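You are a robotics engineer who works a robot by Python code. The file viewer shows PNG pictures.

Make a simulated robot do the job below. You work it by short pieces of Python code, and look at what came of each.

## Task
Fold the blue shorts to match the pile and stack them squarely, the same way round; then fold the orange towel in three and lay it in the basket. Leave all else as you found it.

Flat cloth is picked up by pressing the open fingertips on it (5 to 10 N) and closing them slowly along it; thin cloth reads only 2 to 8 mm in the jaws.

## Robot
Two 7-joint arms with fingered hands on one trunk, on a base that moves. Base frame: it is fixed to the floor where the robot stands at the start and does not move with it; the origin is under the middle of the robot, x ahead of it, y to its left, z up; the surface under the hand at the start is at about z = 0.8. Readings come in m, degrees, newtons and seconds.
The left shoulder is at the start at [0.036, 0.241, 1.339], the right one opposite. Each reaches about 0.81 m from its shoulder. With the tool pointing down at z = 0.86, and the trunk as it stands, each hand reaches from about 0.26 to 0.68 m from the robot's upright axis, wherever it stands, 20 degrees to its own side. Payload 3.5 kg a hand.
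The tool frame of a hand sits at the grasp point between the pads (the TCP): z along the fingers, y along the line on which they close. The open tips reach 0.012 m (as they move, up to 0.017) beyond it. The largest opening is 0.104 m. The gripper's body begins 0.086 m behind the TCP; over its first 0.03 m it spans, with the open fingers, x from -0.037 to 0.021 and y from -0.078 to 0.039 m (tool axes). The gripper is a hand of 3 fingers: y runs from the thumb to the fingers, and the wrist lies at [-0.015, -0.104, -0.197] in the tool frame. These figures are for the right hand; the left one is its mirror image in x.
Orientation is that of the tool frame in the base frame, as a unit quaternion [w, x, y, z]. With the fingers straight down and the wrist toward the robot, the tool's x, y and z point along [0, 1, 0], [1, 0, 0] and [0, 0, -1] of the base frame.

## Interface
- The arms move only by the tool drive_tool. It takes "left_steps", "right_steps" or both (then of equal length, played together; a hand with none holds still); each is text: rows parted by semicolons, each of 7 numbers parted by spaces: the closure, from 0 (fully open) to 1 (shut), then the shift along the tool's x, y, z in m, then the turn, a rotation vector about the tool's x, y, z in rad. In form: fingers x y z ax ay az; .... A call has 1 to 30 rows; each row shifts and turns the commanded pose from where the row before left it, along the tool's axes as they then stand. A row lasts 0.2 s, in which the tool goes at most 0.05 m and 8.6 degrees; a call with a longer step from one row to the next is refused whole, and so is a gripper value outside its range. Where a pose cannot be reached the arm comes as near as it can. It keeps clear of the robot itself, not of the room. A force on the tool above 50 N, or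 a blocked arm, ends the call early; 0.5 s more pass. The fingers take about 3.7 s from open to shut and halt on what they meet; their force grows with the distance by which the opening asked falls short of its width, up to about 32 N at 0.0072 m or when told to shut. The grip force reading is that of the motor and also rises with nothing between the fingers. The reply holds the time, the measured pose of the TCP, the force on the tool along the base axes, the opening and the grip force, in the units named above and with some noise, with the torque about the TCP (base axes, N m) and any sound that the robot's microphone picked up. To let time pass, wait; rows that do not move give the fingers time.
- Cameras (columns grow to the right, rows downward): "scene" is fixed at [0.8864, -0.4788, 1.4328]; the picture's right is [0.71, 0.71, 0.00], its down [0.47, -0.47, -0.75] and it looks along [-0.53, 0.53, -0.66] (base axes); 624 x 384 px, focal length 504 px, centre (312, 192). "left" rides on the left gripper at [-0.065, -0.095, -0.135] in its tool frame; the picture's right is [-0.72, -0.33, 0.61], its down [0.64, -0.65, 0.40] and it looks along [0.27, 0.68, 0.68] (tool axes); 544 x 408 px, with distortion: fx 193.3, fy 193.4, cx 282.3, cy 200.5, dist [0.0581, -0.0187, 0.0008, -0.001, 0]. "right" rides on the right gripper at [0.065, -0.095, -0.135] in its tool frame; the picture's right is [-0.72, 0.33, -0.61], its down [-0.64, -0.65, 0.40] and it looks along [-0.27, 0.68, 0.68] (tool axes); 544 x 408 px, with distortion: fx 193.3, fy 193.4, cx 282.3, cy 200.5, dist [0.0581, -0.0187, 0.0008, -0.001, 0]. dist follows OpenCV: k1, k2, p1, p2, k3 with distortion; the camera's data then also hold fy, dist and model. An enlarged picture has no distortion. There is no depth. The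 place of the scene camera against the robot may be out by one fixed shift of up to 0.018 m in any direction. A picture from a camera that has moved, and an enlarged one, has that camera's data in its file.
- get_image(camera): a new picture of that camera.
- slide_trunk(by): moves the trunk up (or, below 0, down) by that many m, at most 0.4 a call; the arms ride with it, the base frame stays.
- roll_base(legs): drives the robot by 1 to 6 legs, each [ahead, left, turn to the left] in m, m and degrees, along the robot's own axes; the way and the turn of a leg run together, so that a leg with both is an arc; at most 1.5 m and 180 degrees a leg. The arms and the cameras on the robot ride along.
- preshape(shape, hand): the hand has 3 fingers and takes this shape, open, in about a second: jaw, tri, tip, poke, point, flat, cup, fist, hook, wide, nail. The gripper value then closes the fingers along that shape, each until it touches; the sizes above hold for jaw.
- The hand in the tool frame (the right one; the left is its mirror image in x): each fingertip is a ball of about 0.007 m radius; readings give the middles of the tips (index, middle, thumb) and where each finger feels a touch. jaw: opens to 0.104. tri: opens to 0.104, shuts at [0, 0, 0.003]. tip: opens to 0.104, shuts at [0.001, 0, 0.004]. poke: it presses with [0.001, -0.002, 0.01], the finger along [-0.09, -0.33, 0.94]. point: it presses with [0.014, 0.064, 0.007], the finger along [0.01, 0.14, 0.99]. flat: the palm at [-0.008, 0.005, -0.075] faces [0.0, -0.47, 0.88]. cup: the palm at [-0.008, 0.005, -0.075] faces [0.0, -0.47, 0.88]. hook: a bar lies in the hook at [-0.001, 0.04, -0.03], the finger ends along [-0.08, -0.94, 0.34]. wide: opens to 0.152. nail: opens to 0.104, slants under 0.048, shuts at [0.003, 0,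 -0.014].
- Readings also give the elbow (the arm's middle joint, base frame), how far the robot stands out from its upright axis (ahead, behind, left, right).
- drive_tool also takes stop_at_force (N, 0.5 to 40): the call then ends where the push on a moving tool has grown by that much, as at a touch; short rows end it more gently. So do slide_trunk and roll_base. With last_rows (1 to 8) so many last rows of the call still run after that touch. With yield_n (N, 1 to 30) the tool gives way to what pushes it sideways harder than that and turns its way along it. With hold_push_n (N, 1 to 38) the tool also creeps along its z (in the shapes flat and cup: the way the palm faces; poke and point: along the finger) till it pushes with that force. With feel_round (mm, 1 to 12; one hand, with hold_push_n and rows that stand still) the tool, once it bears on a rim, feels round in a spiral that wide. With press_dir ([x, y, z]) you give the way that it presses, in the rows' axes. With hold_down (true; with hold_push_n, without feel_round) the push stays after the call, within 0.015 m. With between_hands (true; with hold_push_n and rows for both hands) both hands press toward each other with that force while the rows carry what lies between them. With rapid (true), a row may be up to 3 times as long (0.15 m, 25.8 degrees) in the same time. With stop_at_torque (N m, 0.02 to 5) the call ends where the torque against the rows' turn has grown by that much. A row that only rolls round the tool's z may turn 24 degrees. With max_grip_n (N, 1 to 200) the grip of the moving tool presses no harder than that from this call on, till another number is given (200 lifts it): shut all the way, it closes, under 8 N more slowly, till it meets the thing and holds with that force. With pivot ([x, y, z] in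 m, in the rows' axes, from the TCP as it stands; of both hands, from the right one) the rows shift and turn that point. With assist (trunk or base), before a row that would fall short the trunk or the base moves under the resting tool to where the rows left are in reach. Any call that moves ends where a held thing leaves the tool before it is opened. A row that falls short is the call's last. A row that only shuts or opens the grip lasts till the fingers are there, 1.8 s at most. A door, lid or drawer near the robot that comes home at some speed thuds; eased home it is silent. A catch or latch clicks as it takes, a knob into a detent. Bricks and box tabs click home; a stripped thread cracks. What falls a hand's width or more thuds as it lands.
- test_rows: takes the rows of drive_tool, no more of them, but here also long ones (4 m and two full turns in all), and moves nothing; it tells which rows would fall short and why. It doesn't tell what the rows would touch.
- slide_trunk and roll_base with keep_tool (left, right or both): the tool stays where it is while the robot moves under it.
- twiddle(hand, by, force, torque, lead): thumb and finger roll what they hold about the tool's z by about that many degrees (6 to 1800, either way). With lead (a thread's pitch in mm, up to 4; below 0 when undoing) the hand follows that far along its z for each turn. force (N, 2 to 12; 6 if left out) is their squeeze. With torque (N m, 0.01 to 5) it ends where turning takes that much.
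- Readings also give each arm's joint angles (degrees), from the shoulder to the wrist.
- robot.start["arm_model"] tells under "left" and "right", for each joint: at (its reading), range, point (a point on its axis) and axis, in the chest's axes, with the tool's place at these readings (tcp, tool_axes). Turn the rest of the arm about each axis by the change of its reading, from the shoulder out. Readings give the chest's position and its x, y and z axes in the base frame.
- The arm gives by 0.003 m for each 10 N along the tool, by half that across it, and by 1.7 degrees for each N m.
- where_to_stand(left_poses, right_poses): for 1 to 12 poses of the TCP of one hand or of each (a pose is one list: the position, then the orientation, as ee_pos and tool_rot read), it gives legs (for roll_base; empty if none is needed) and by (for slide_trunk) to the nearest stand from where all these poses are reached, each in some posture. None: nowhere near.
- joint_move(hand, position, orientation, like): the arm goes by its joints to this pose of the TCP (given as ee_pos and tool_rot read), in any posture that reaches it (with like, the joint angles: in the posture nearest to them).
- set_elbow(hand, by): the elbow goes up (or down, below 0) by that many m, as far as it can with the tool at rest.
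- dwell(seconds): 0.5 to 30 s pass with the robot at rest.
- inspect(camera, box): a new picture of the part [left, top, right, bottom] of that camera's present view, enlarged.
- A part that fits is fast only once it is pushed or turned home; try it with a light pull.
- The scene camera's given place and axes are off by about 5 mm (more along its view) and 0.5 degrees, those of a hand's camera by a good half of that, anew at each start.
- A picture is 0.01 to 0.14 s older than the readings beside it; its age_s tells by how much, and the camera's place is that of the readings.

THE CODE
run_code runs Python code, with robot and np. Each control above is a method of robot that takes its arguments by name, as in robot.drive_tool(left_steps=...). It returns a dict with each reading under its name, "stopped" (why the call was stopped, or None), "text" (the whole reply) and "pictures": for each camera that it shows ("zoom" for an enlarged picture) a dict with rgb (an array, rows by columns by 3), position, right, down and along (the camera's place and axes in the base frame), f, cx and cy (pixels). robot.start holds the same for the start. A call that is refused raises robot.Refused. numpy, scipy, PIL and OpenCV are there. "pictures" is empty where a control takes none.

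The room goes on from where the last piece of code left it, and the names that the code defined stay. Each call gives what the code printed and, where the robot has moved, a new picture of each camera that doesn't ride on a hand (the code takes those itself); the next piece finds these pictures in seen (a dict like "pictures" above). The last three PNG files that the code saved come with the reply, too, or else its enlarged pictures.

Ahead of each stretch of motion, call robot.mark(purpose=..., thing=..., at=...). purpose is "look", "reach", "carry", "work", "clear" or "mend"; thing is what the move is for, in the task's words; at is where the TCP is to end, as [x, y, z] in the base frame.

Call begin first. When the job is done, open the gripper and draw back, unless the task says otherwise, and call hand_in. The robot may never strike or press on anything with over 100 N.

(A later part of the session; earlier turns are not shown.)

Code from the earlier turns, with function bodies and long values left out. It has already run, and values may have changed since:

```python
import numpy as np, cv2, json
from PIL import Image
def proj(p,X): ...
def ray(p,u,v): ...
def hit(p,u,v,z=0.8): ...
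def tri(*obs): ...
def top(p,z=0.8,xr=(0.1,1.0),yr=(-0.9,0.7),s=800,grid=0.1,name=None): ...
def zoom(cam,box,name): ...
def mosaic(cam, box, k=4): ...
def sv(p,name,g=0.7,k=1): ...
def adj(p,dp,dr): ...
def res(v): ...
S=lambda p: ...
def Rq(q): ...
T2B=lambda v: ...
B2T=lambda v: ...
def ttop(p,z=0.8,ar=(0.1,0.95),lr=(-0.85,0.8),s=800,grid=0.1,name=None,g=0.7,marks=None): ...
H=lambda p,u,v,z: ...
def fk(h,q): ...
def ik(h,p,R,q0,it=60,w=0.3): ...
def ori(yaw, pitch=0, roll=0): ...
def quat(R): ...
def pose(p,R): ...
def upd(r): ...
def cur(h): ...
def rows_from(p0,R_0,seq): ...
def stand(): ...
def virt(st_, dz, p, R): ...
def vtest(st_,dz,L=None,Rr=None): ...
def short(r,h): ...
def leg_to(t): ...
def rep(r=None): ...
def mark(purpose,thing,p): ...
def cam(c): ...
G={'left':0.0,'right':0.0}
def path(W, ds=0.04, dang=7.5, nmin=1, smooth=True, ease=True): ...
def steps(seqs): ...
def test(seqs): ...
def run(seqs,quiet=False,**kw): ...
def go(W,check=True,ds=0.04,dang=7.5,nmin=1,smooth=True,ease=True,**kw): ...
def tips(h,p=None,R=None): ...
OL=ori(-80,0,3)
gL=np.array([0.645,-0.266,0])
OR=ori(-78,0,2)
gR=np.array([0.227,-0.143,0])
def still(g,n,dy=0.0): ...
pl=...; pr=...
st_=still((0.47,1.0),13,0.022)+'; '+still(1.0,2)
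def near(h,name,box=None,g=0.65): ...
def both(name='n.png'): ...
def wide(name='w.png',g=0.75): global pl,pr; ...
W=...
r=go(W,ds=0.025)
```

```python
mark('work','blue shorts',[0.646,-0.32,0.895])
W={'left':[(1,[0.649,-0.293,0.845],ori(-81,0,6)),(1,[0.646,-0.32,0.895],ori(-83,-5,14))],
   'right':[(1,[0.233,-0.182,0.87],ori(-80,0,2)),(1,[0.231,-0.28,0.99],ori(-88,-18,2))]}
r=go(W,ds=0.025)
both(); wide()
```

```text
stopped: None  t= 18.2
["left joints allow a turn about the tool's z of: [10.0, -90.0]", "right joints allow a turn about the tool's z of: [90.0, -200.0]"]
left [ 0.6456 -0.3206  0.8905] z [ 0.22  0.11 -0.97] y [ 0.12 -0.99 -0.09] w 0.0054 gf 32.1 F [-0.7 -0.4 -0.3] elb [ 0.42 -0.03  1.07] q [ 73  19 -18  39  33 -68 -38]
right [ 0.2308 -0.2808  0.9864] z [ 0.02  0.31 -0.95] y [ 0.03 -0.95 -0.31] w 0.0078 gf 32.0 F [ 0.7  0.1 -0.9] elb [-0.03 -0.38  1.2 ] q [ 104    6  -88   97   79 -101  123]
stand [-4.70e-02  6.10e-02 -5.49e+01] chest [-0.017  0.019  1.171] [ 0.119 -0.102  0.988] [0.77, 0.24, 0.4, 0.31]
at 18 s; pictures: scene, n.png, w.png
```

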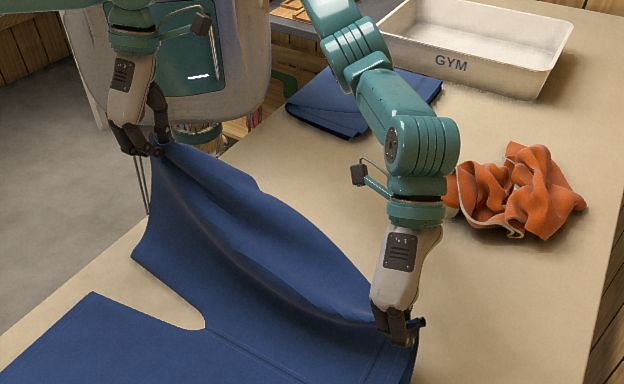

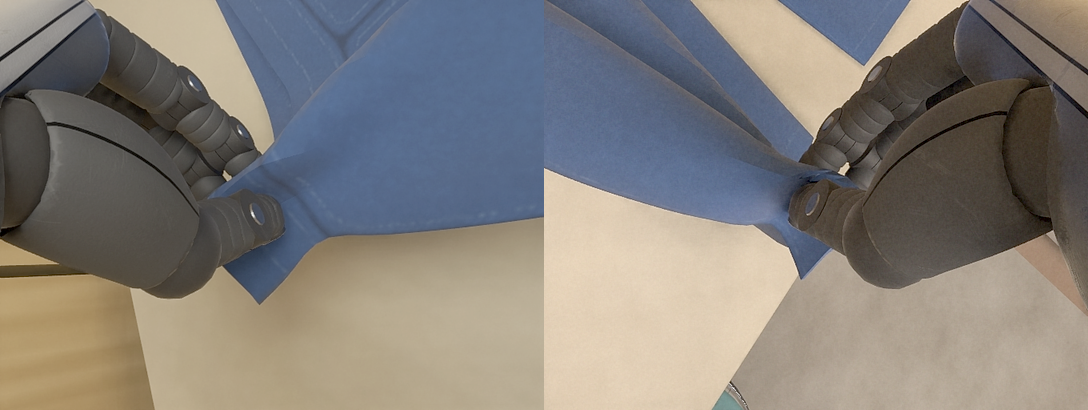

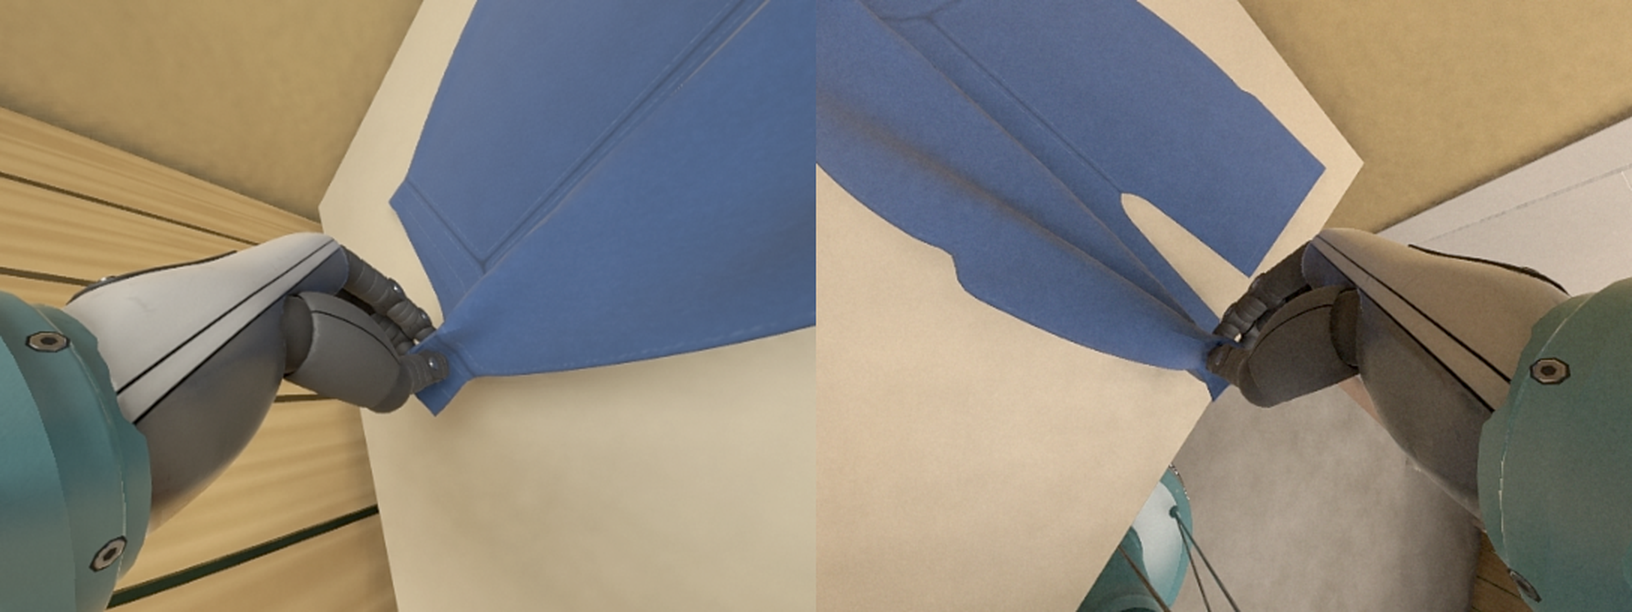

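```python
m=mosaic('scene',[90,110,450,384],k=3); sv(m,'m.png',0.55)
ttop(pr,0.802,name='tt_r.png',lr=(-0.9,0.0),ar=(0.1,0.8),s=1200)
```

```text
at 18 s; pictures: m.png, tt_r.png
```

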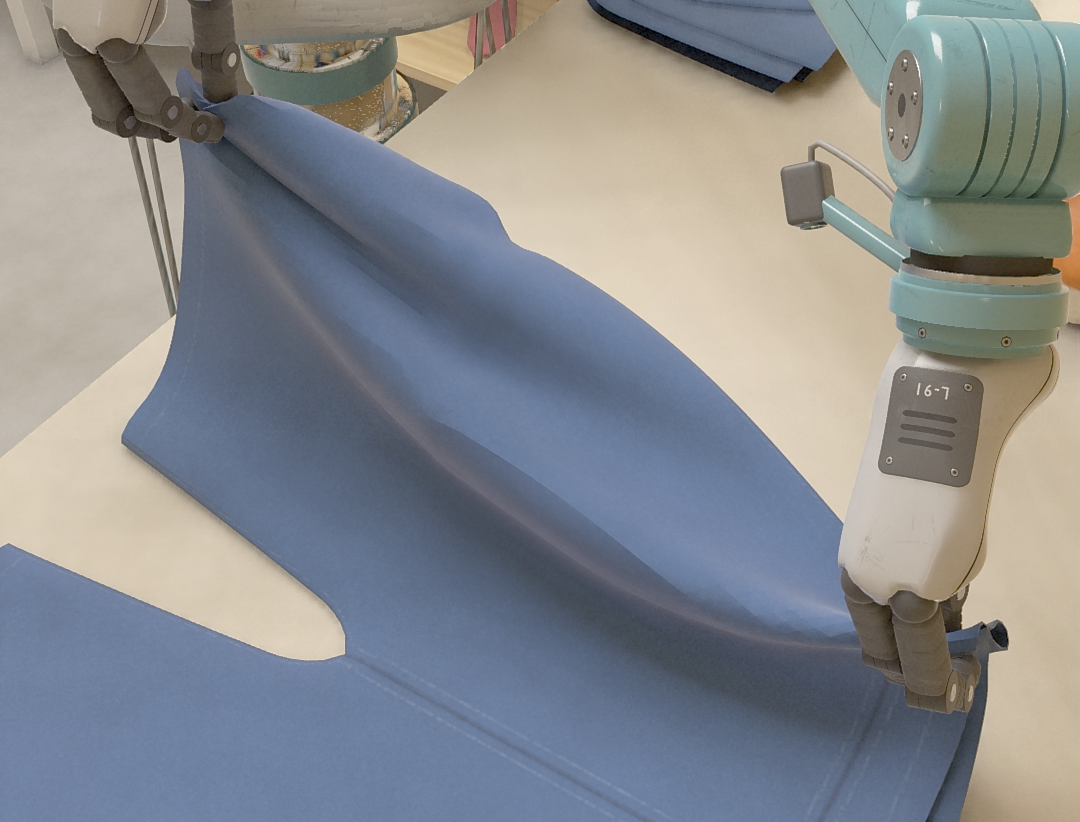

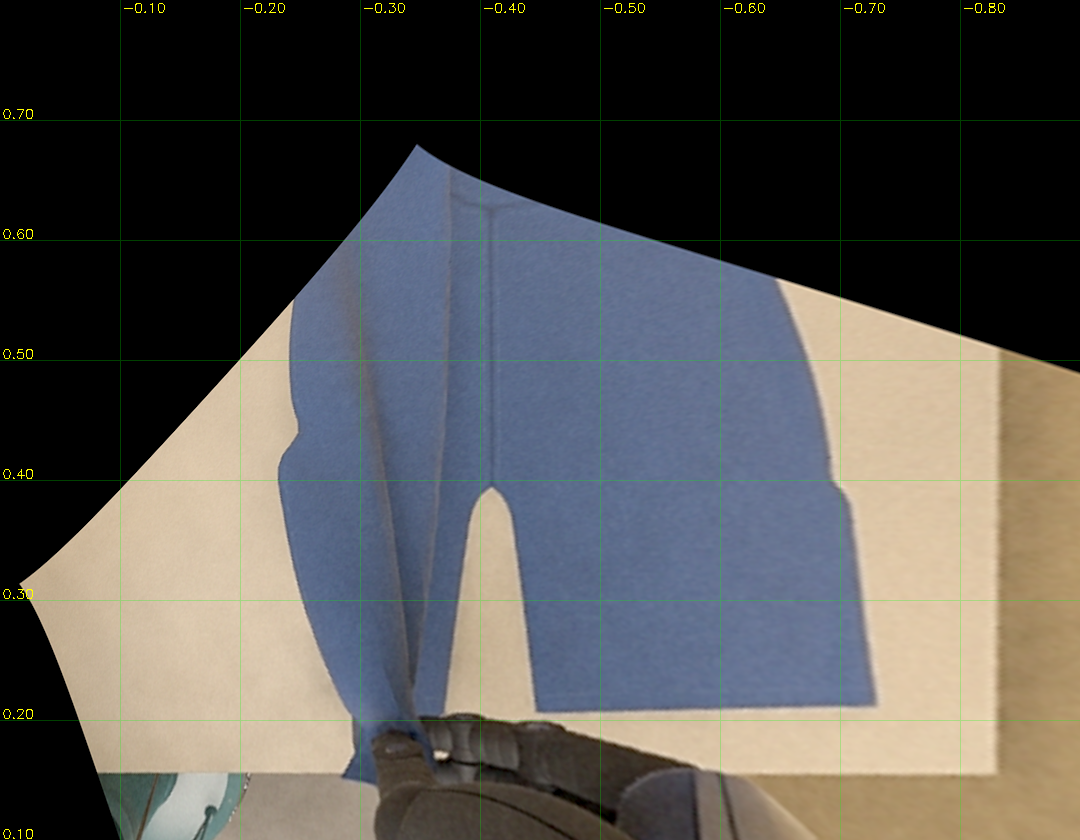

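```python
for st_ in [(-0.047,-0.13,-54.9),(-0.035,-0.15,-54.9),(-0.047,-0.17,-54.9)]:
  for (pL,rL,pR) in [(-5,14,-20),(-15,20,-30),(-25,25,-35)]:
    r=vtest(st_,0,[([0.646,-0.52,0.87],ori(-90,pL*.7,rL)),([0.646,-0.535,0.83],ori(-95,pL,rL))],[([0.231,-0.57,0.94],ori(-92,pR*.8,2)),([0.231,-0.655,0.83],ori(-98,pR,2))])
    print(st_,pL,rL,pR,short(r,'left'),'|',short(r,'right'))
```

```text
(-0.047, -0.13, -54.9) -5 14 -20 m is stretched 0.026 3.0 | ok
(-0.047, -0.13, -54.9) -15 20 -30 m is stretched 0.03 4.0 | ok
(-0.047, -0.13, -54.9) -25 25 -35 m is stretched 0.04 8.0 | ok
(-0.035, -0.15, -54.9) -5 14 -20 ok | ok
(-0.035, -0.15, -54.9) -15 20 -30 ok | ok
(-0.035, -0.15, -54.9) -25 25 -35 m is stretched 0.013 3.0 | ok
(-0.047, -0.17, -54.9) -5 14 -20 ok | ok
(-0.047, -0.17, -54.9) -15 20 -30 ok | ok
(-0.047, -0.17, -54.9) -25 25 -35 m is stretched 0.004 1.0 | ok
at 18 s; pictures: scene
```

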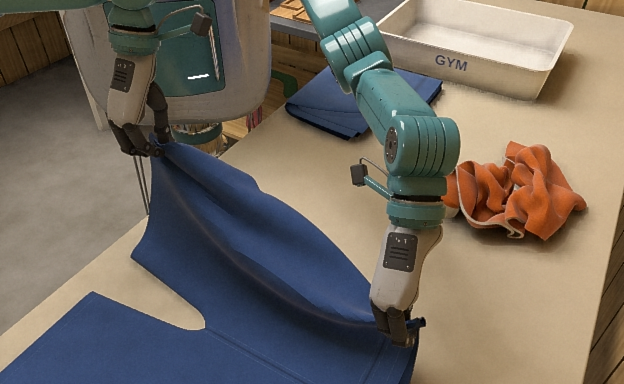

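```python
mark('work','blue shorts',[0.646,-0.485,0.89])
r=robot.roll_base(legs=[leg_to((-0.047,0.061-0.165,-54.9))]); rep(r)
if not r['stopped']:
    r=robot.roll_base(legs=[leg_to((-0.047,-0.175,-54.9))],keep_tool='left'); rep(r)
wide()
m=mosaic('scene',[0,130,400,384],k=3); sv(m,'m.png',0.55)
ttop(pr,0.802,name='tt_r.png',lr=(-0.9,0.0),ar=(0.1,0.8),s=1200)
```

```text
stopped: None  t= 20.1
left [ 0.6465 -0.4859  0.89  ] z [ 0.22  0.11 -0.97] y [ 0.12 -0.99 -0.09] w 0.0054 gf 32.1 F [-1.1 -0.6 -0.1] elb [ 0.42 -0.19  1.07] q [ 73  19 -18  39  33 -68 -38]
right [ 0.2316 -0.4463  0.9859] z [ 0.02  0.31 -0.95] y [ 0.03 -0.95 -0.31] w 0.0078 gf 31.5 F [ 0.7 -0.3 -0.7] elb [-0.03 -0.55  1.2 ] q [ 104    6  -88   97   79 -101  123]
stand [-4.60e-02 -1.00e-01 -5.52e+01] chest [-0.017 -0.146  1.171] [ 0.119 -0.103  0.988] [0.77, 0.24, 0.4, 0.31]
stopped: None  t= 22.8
left [ 0.6475 -0.4859  0.8897] z [ 0.22  0.11 -0.97] y [ 0.12 -0.99 -0.09] w 0.0054 gf 31.7 F [-0.6  0.1 -0.2] elb [ 0.43 -0.2   1.01] q [ 58  29 -14  66  37 -78 -34]
right [ 0.2342 -0.5201  0.9861] z [ 0.02  0.31 -0.95] y [ 0.04 -0.95 -0.31] w 0.0078 gf 32.0 F [ 0.3  0.2 -0.6] elb [-0.03 -0.62  1.2 ] q [ 104    6  -88   97   79 -101  123]
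stand [-4.80e-02 -1.76e-01 -5.46e+01] chest [-0.016 -0.222  1.171] [ 0.119 -0.102  0.988] [0.71, 0.24, 0.46, 0.31]
at 23 s; pictures: scene, w.png, m.png, tt_r.png
```

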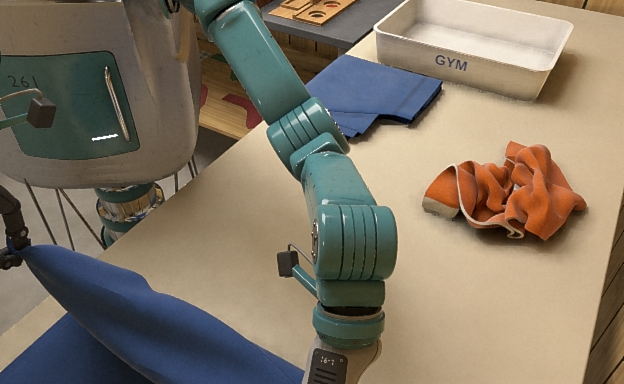

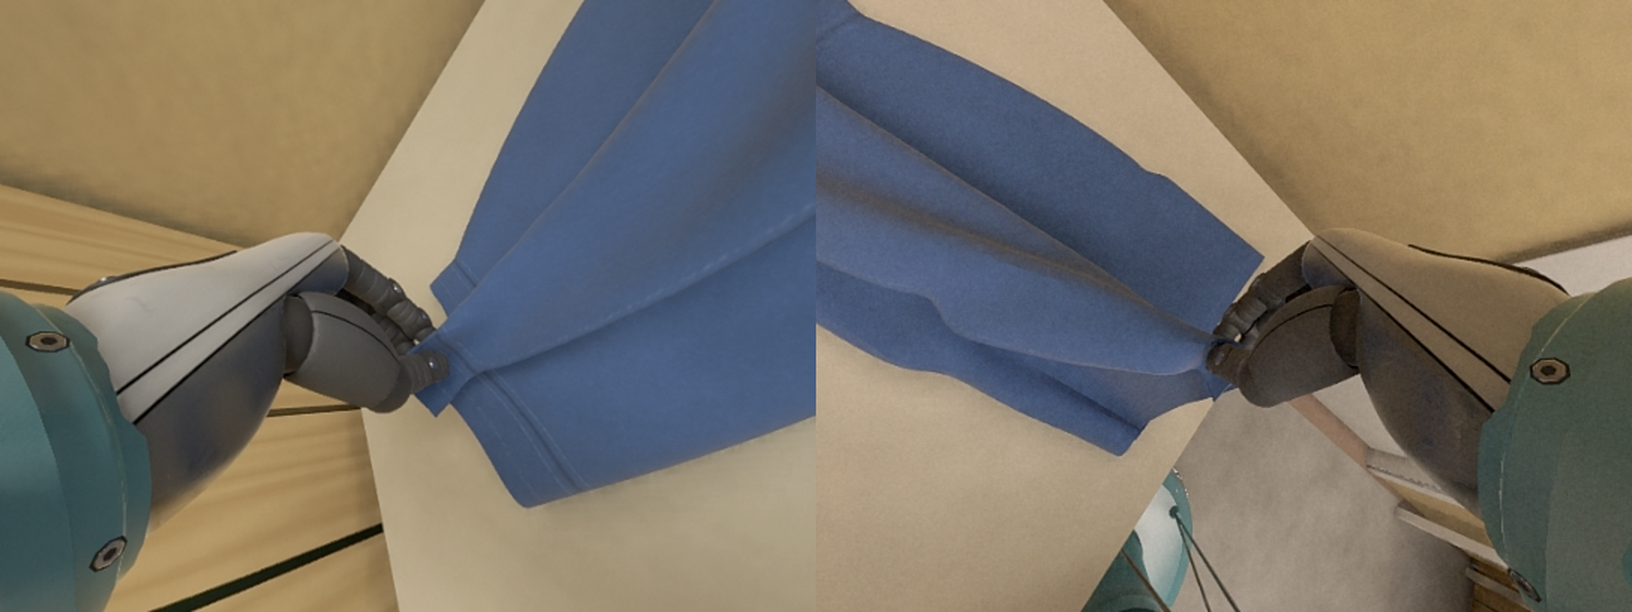

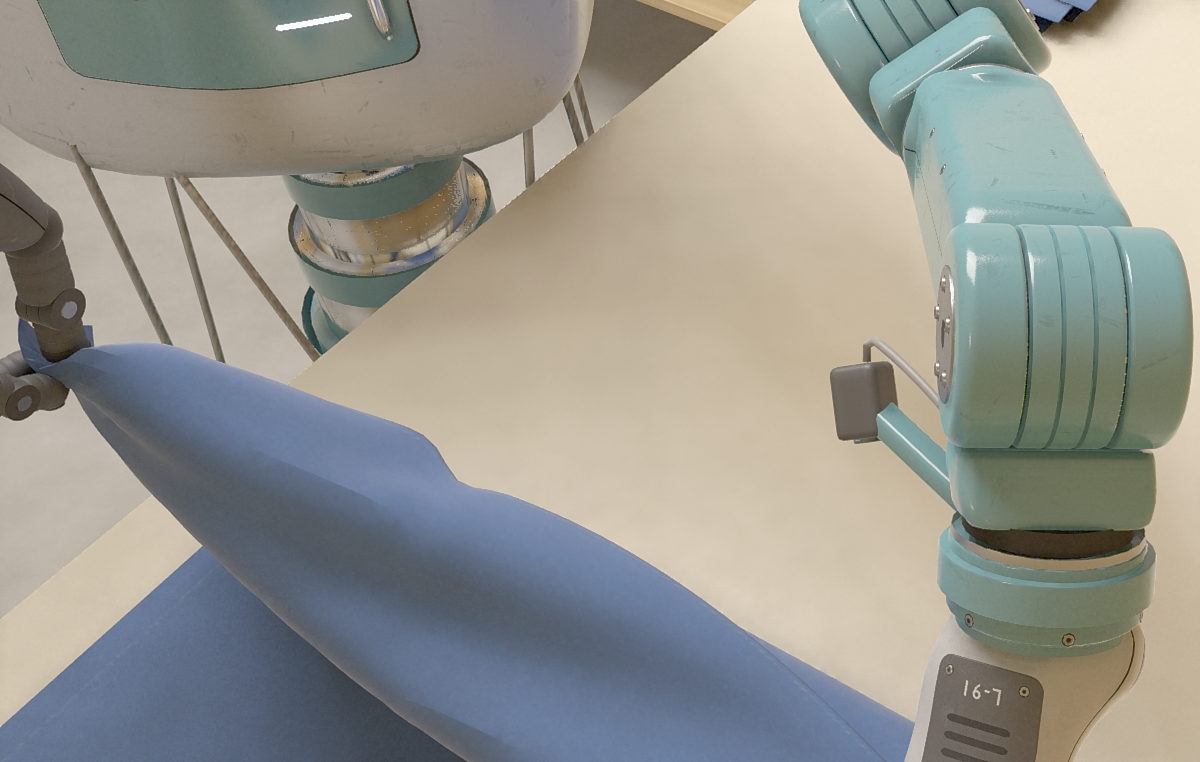

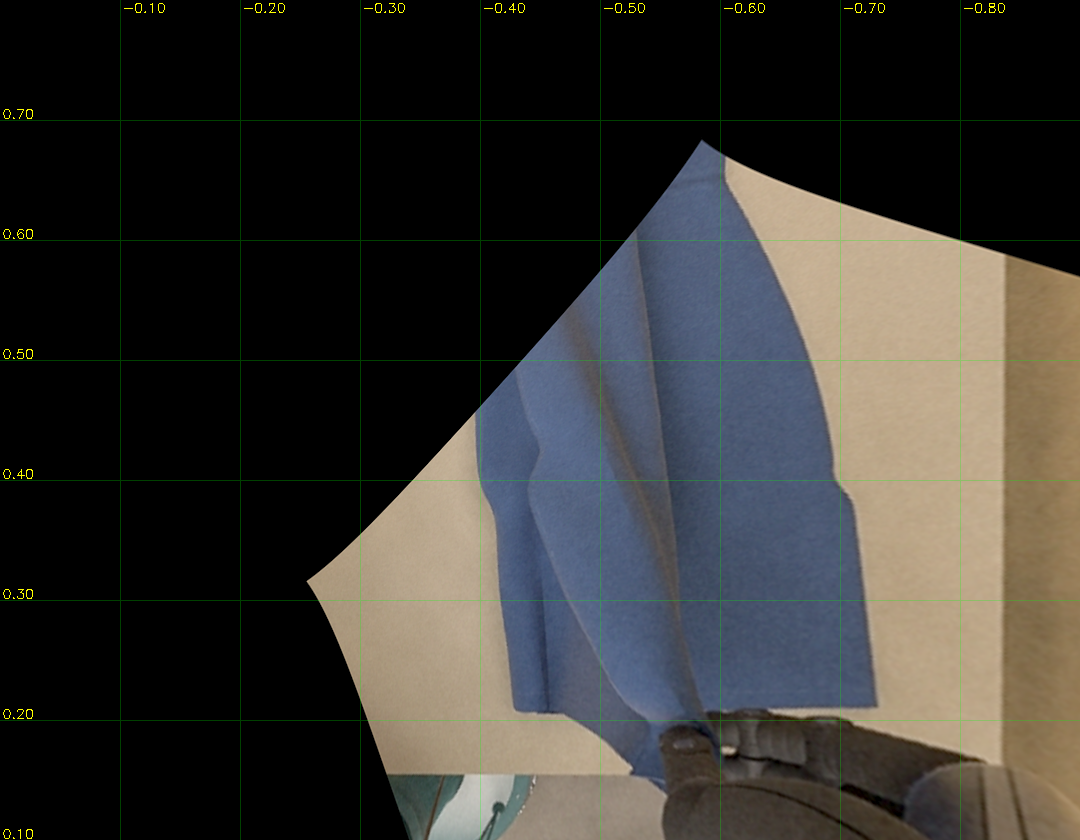

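```python
mark('work','blue shorts',[0.648,-0.53,0.835])
for pL,rL,pR in [(-35,20,-50),(-30,22,-45),(-25,20,-40),(-20,18,-35)]:
    W={'left':[(1,[0.648,-0.512,0.868],ori(-90,pL*.6,rL)),(1,[0.650,-0.528,0.838],ori(-95,pL,rL))],
       'right':[(1,[0.236,-0.605,0.915],ori(-94,(pR-18)*.5,2)),(1,[0.236,-0.650,0.842],ori(-100,pR,2))]}
    s=path(W,ds=0.035); t=test(s); print(pL,pR,len(s['left']),t[:200])
    if 'every' in t: break
```

```text
-35 -50 6 left hand would fall short: row 5, 6 (row 5: the arm is stretched; short by 0.013 m and 5.0 degrees; the last pose is in reach with the trunk moved by -0.2 m; with assist the robot looks for a place f
-30 -45 6 left hand would fall short: row 6 (row 6: the arm is stretched; short by 0.008 m and 2.0 degrees; the last pose is in reach with the trunk moved by -0.15 m; with assist the robot looks for a place fro
-25 -40 6 left hand would fall short: row 6 (row 6: the arm is stretched; short by 0.005 m and 1.0 degrees; the last pose is in reach with the trunk moved by -0.1 m; with assist the robot looks for a place from
-20 -35 6 every row is in reach
at 23 s; pictures: scene
```

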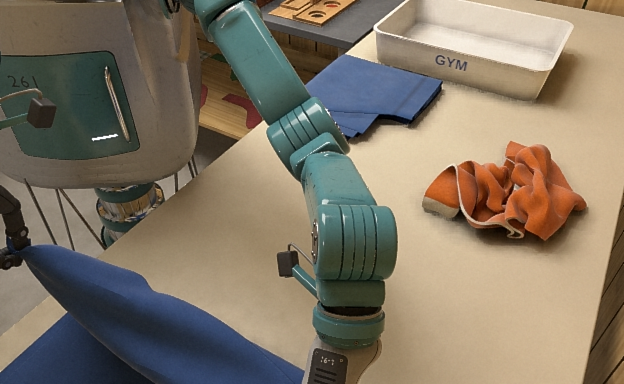

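```python
pL,rL,pR=-20,20,-45
W={'left':[(1,[0.648,-0.512,0.868],ori(-90,pL*.6,rL)),(1,[0.650,-0.528,0.838],ori(-95,pL,rL))],
   'right':[(1,[0.236,-0.605,0.915],ori(-94,(pR-18)*.5,2)),(1,[0.236,-0.650,0.842],ori(-100,pR,2))]}
r=go(W,ds=0.035)
wide()
m=mosaic('scene',[0,180,380,384],k=3); sv(m,'m.png',0.55)
a=ttop(pr,0.806,lr=(-0.85,-0.3),ar=(0.1,0.8),s=1200); b=ttop(pl,0.806,lr=(-0.85,-0.3),ar=(0.1,0.8),s=1200)
Image.fromarray(np.hstack([b,a])).save('tt.png')
```

```text
stopped: None  t= 24.7
["left joints allow a turn about the tool's z of: [0.0, -100.0]", "right joints allow a turn about the tool's z of: [20.0, -110.0]"]
left [ 0.6498 -0.5281  0.8376] z [ 0.37  0.29 -0.88] y [-0.08 -0.94 -0.34] w 0.0054 gf 32.2 F [-1.6 -0.2  0.6] elb [ 0.41 -0.28  1.07] q [ 76  16 -26  27  31 -66 -54]
right [ 0.2357 -0.6503  0.8411] z [ 0.16  0.69 -0.71] y [-0.13 -0.7  -0.71] w 0.0073 gf 32.1 F [-0.2  0.4  0. ] elb [-0.06 -0.64  1.09] q [ 84  13 -86  58  85 -82  91]
stand [-4.80e-02 -1.76e-01 -5.46e+01] chest [-0.016 -0.222  1.171] [ 0.119 -0.102  0.988] [0.74, 0.24, 0.39, 0.35]
at 25 s; pictures: scene, w.png, m.png, tt.png
```

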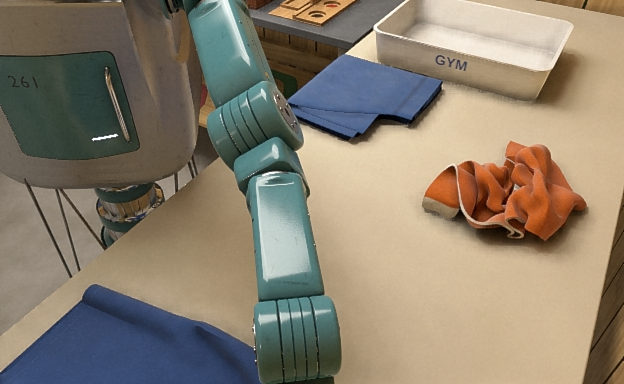

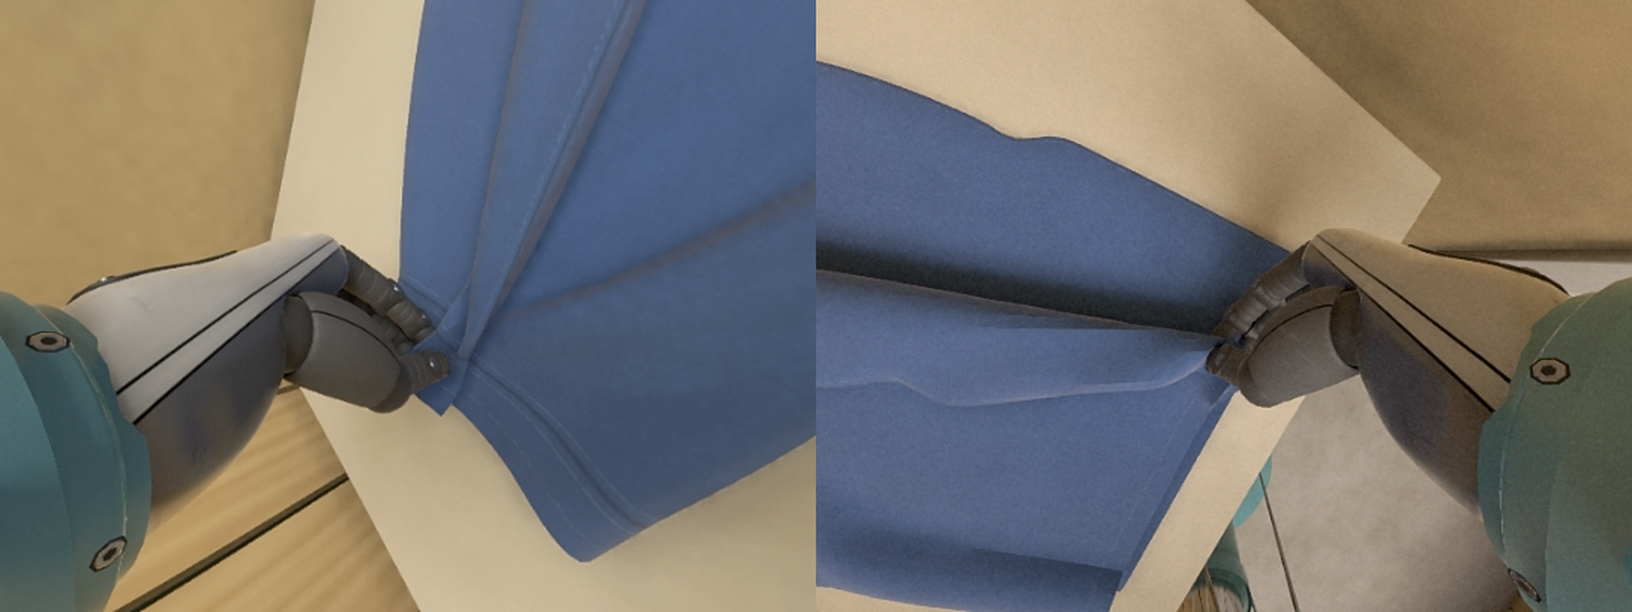

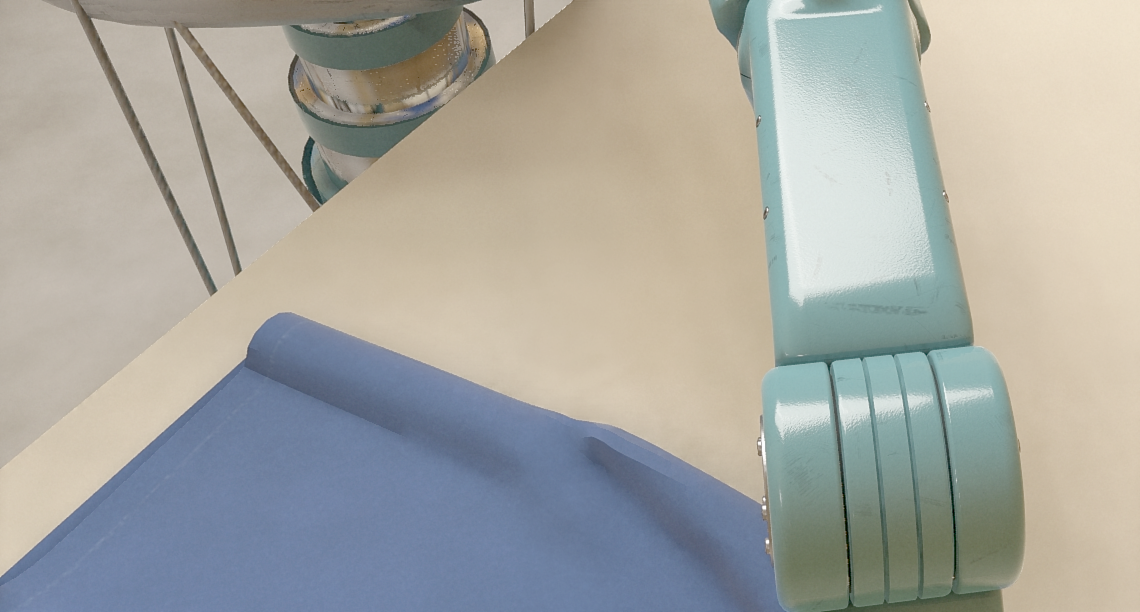

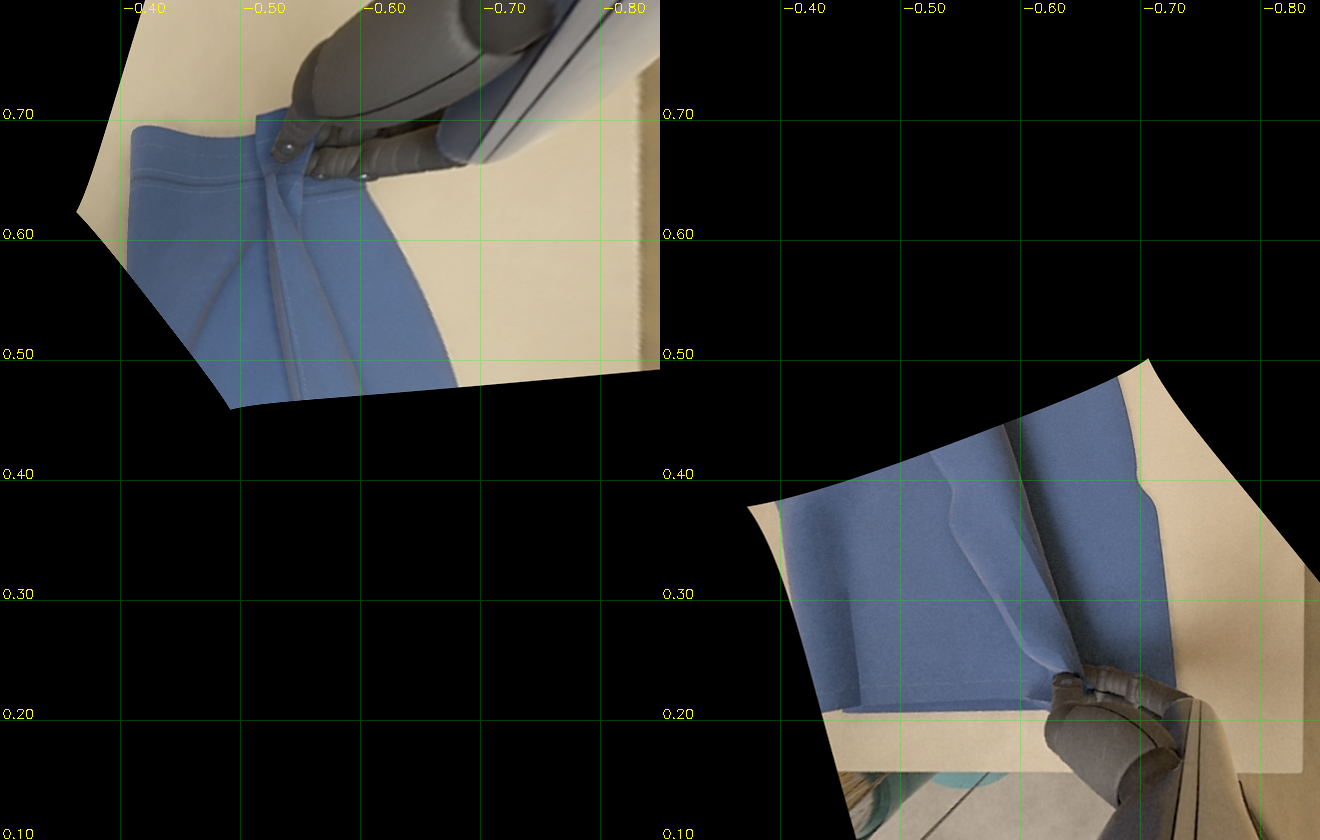

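```python
a=mosaic('right',[130,180,330,408],k=4); sv(a,'a.png',0.5)
b=mosaic('left',[230,130,450,400],k=3.5); sv(b,'b.png',0.5)
c=mosaic('scene',[50,265,150,335],k=6); sv(c,'c.png',0.45,1.5)
```

```text
at 25 s; pictures: a.png, b.png, c.png
```

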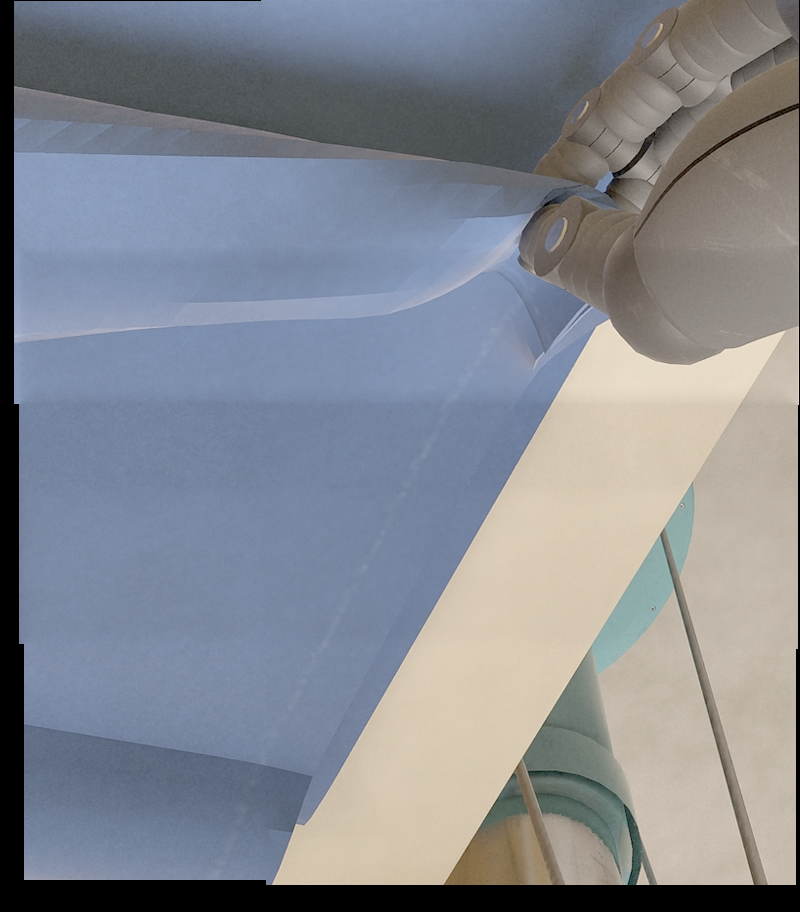

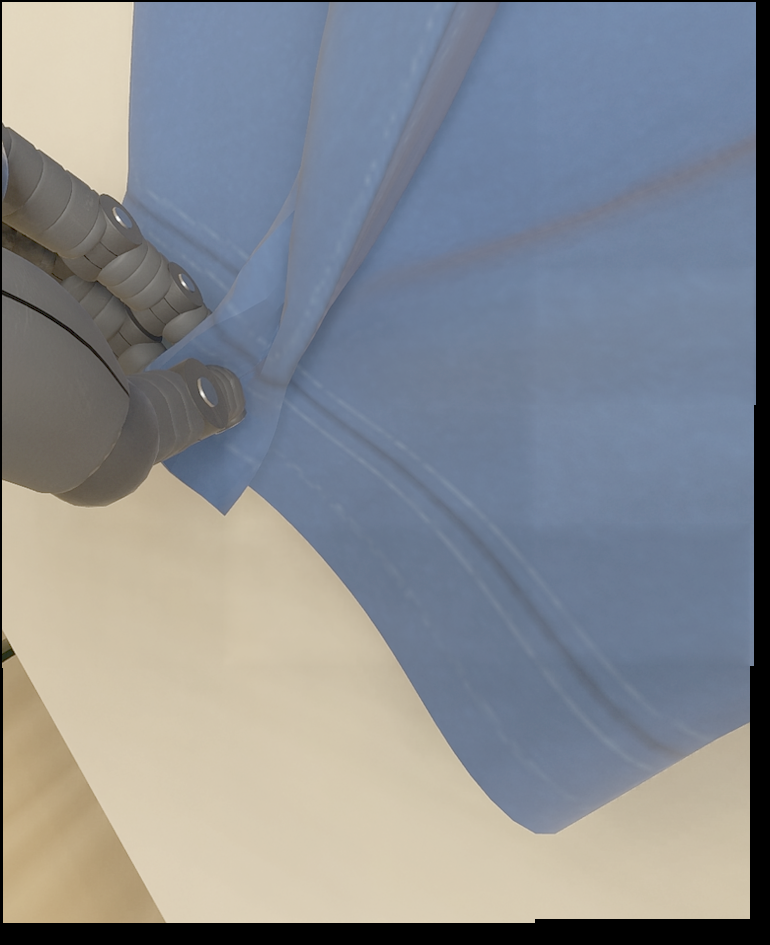

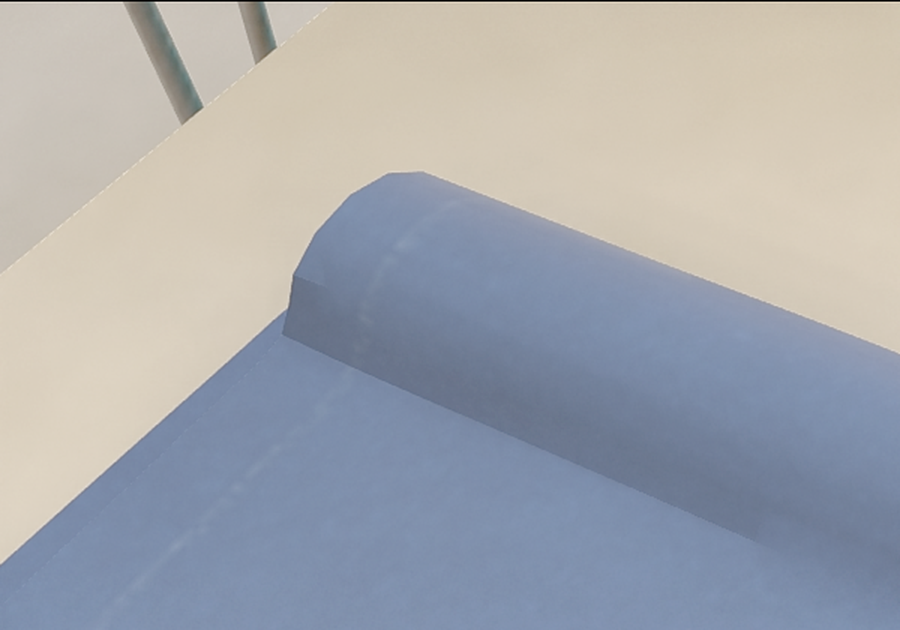

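```python
mark('work','blue shorts',[0.234,-0.683,0.842])
W={'left':[(1,[0.647,-0.533,0.836],ori(-95,-20,21))],'right':[(1,[0.234,-0.683,0.842],ori(-100,-42,2))]}
r=go(W,ds=0.015)
wide()
m=mosaic('scene',[0,240,300,384],k=3); sv(m,'m.png',0.55)
a=ttop(pr,0.806,lr=(-0.85,-0.3),ar=(0.1,0.8),s=1200); b=ttop(pl,0.806,lr=(-0.85,-0.3),ar=(0.1,0.8),s=1200)
Image.fromarray(np.hstack([b,a])).save('tt.png')
```

```text
stopped: None  t= 25.8
["left joints allow a turn about the tool's z of: [0.0, -90.0]", "right joints allow a turn about the tool's z of: [20.0, -100.0]"]
left [ 0.6465 -0.5335  0.836 ] z [ 0.39  0.29 -0.88] y [-0.08 -0.94 -0.34] w 0.0054 gf 32.2 F [-2.4 -0.6  0.4] elb [ 0.41 -0.28  1.07] q [ 75  16 -26  28  30 -66 -53]
right [ 0.2346 -0.6824  0.8423] z [ 0.15  0.65 -0.74] y [-0.12 -0.73 -0.67] w 0.0073 gf 32.1 F [ 1.8  1.6 -0.8] elb [-0.06 -0.63  1.1 ] q [ 85  11 -86  51  84 -81  86]
stand [-4.80e-02 -1.76e-01 -5.46e+01] chest [-0.016 -0.222  1.171] [ 0.119 -0.102  0.988] [0.74, 0.24, 0.39, 0.34]
at 26 s; pictures: scene, w.png, m.png, tt.png
```

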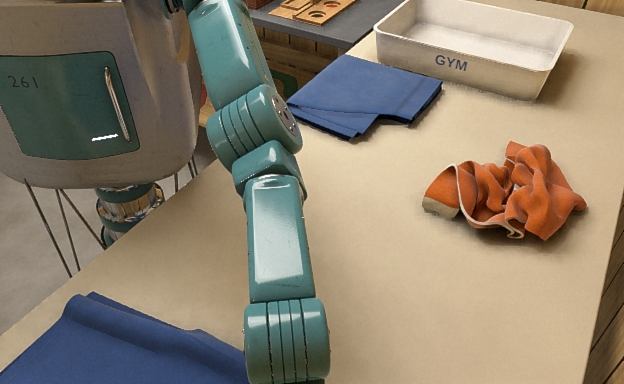

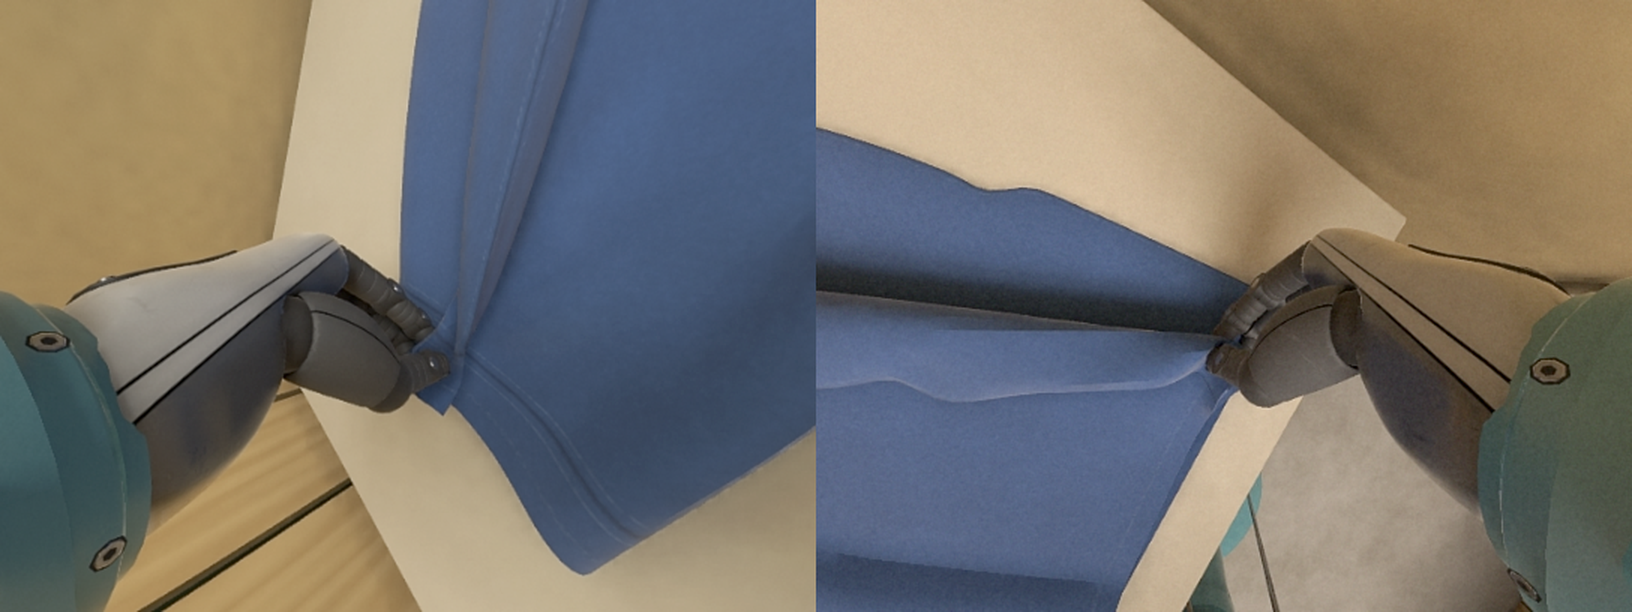

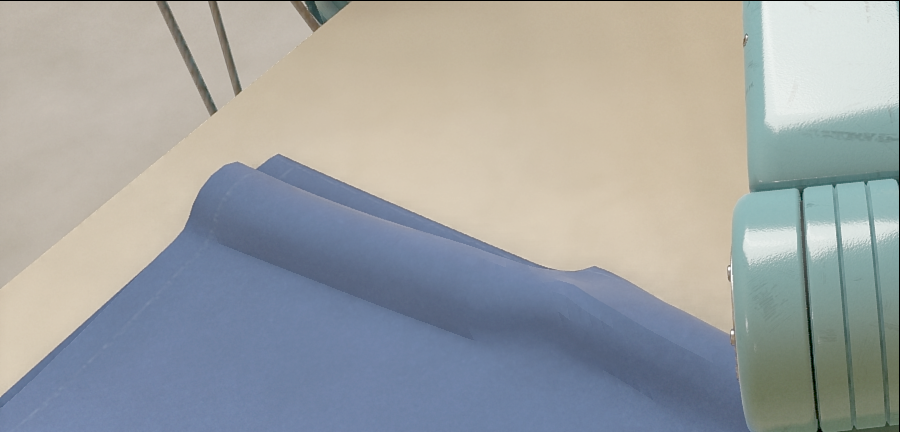

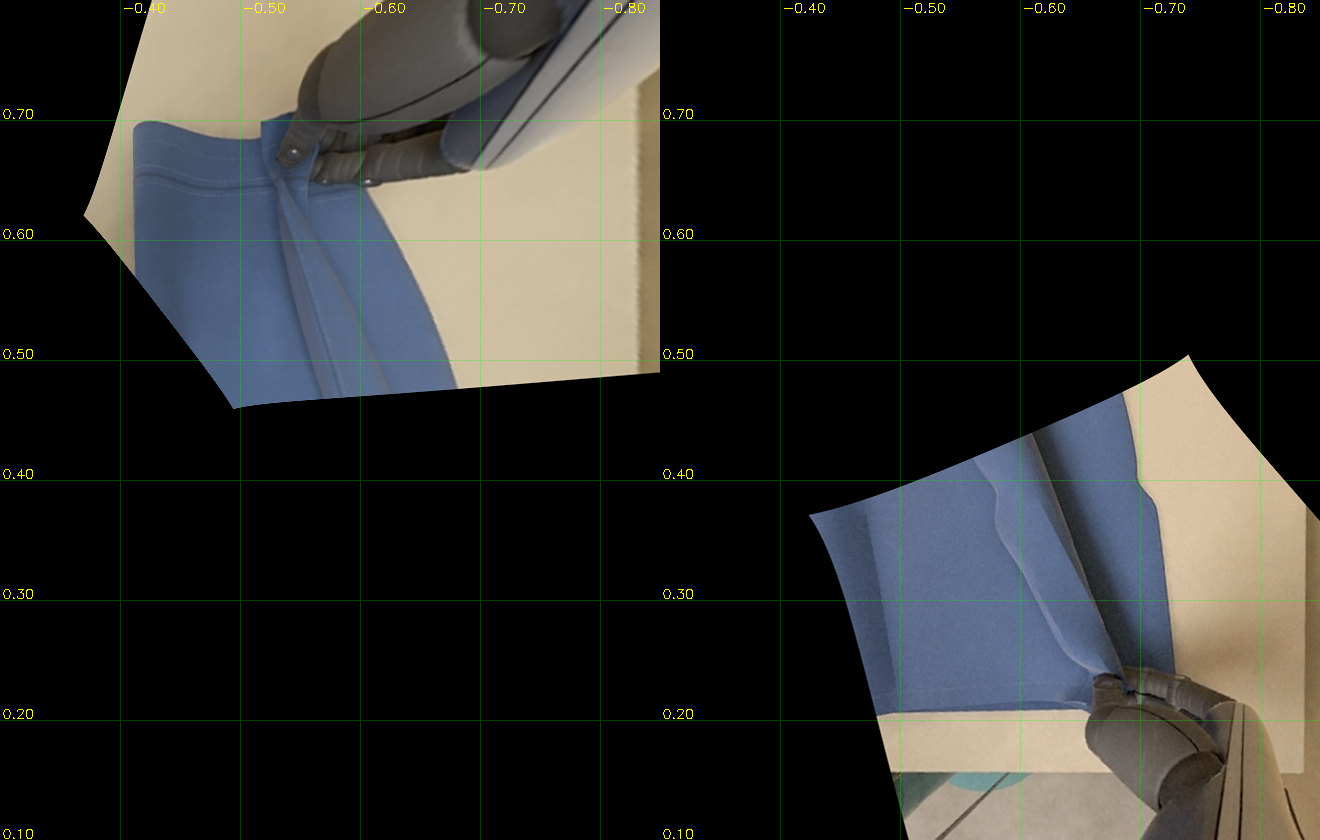

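```python
mark('clear','blue shorts',[0.236,-0.683,0.85])
pL_,RL_=cur('left'); pR_,RR_=cur('right')
W={'left':[(0.6,pL_+[-0.002,0,0.003],RL_)],'right':[(0.6,pR_+[0.002,0,0.006],RR_)]}
r=go(W,nmin=8,ease=False)
wide(); both()
a=ttop(pr,0.806,lr=(-0.85,-0.3),ar=(0.1,0.8),s=1200); b=ttop(pl,0.806,lr=(-0.85,-0.3),ar=(0.1,0.8),s=1200)
Image.fromarray(np.hstack([b,a])).save('tt.png')
```

```text
stopped: None  t= 43.5
["left joints allow a turn about the tool's z of: [0.0, -100.0]", "right joints allow a turn about the tool's z of: [20.0, -100.0]"]
left [ 0.6454 -0.5333  0.8388] z [ 0.39  0.29 -0.88] y [-0.08 -0.93 -0.35] w 0.0378 gf 0.0 F [-0.7  0.7  0.2] elb [ 0.41 -0.28  1.07] q [ 74  16 -26  30  30 -67 -52]
right [ 0.2364 -0.6823  0.8481] z [ 0.15  0.65 -0.74] y [-0.13 -0.73 -0.67] w 0.041 gf 0.1 F [-1.2  0.1 -0.7] elb [-0.06 -0.63  1.1 ] q [ 86  11 -86  51  84 -82  86]
stand [-4.80e-02 -1.76e-01 -5.46e+01] chest [-0.016 -0.222  1.171] [ 0.119 -0.102  0.988] [0.75, 0.24, 0.39, 0.34]
at 44 s; pictures: scene, w.png, n.png, tt.png
```

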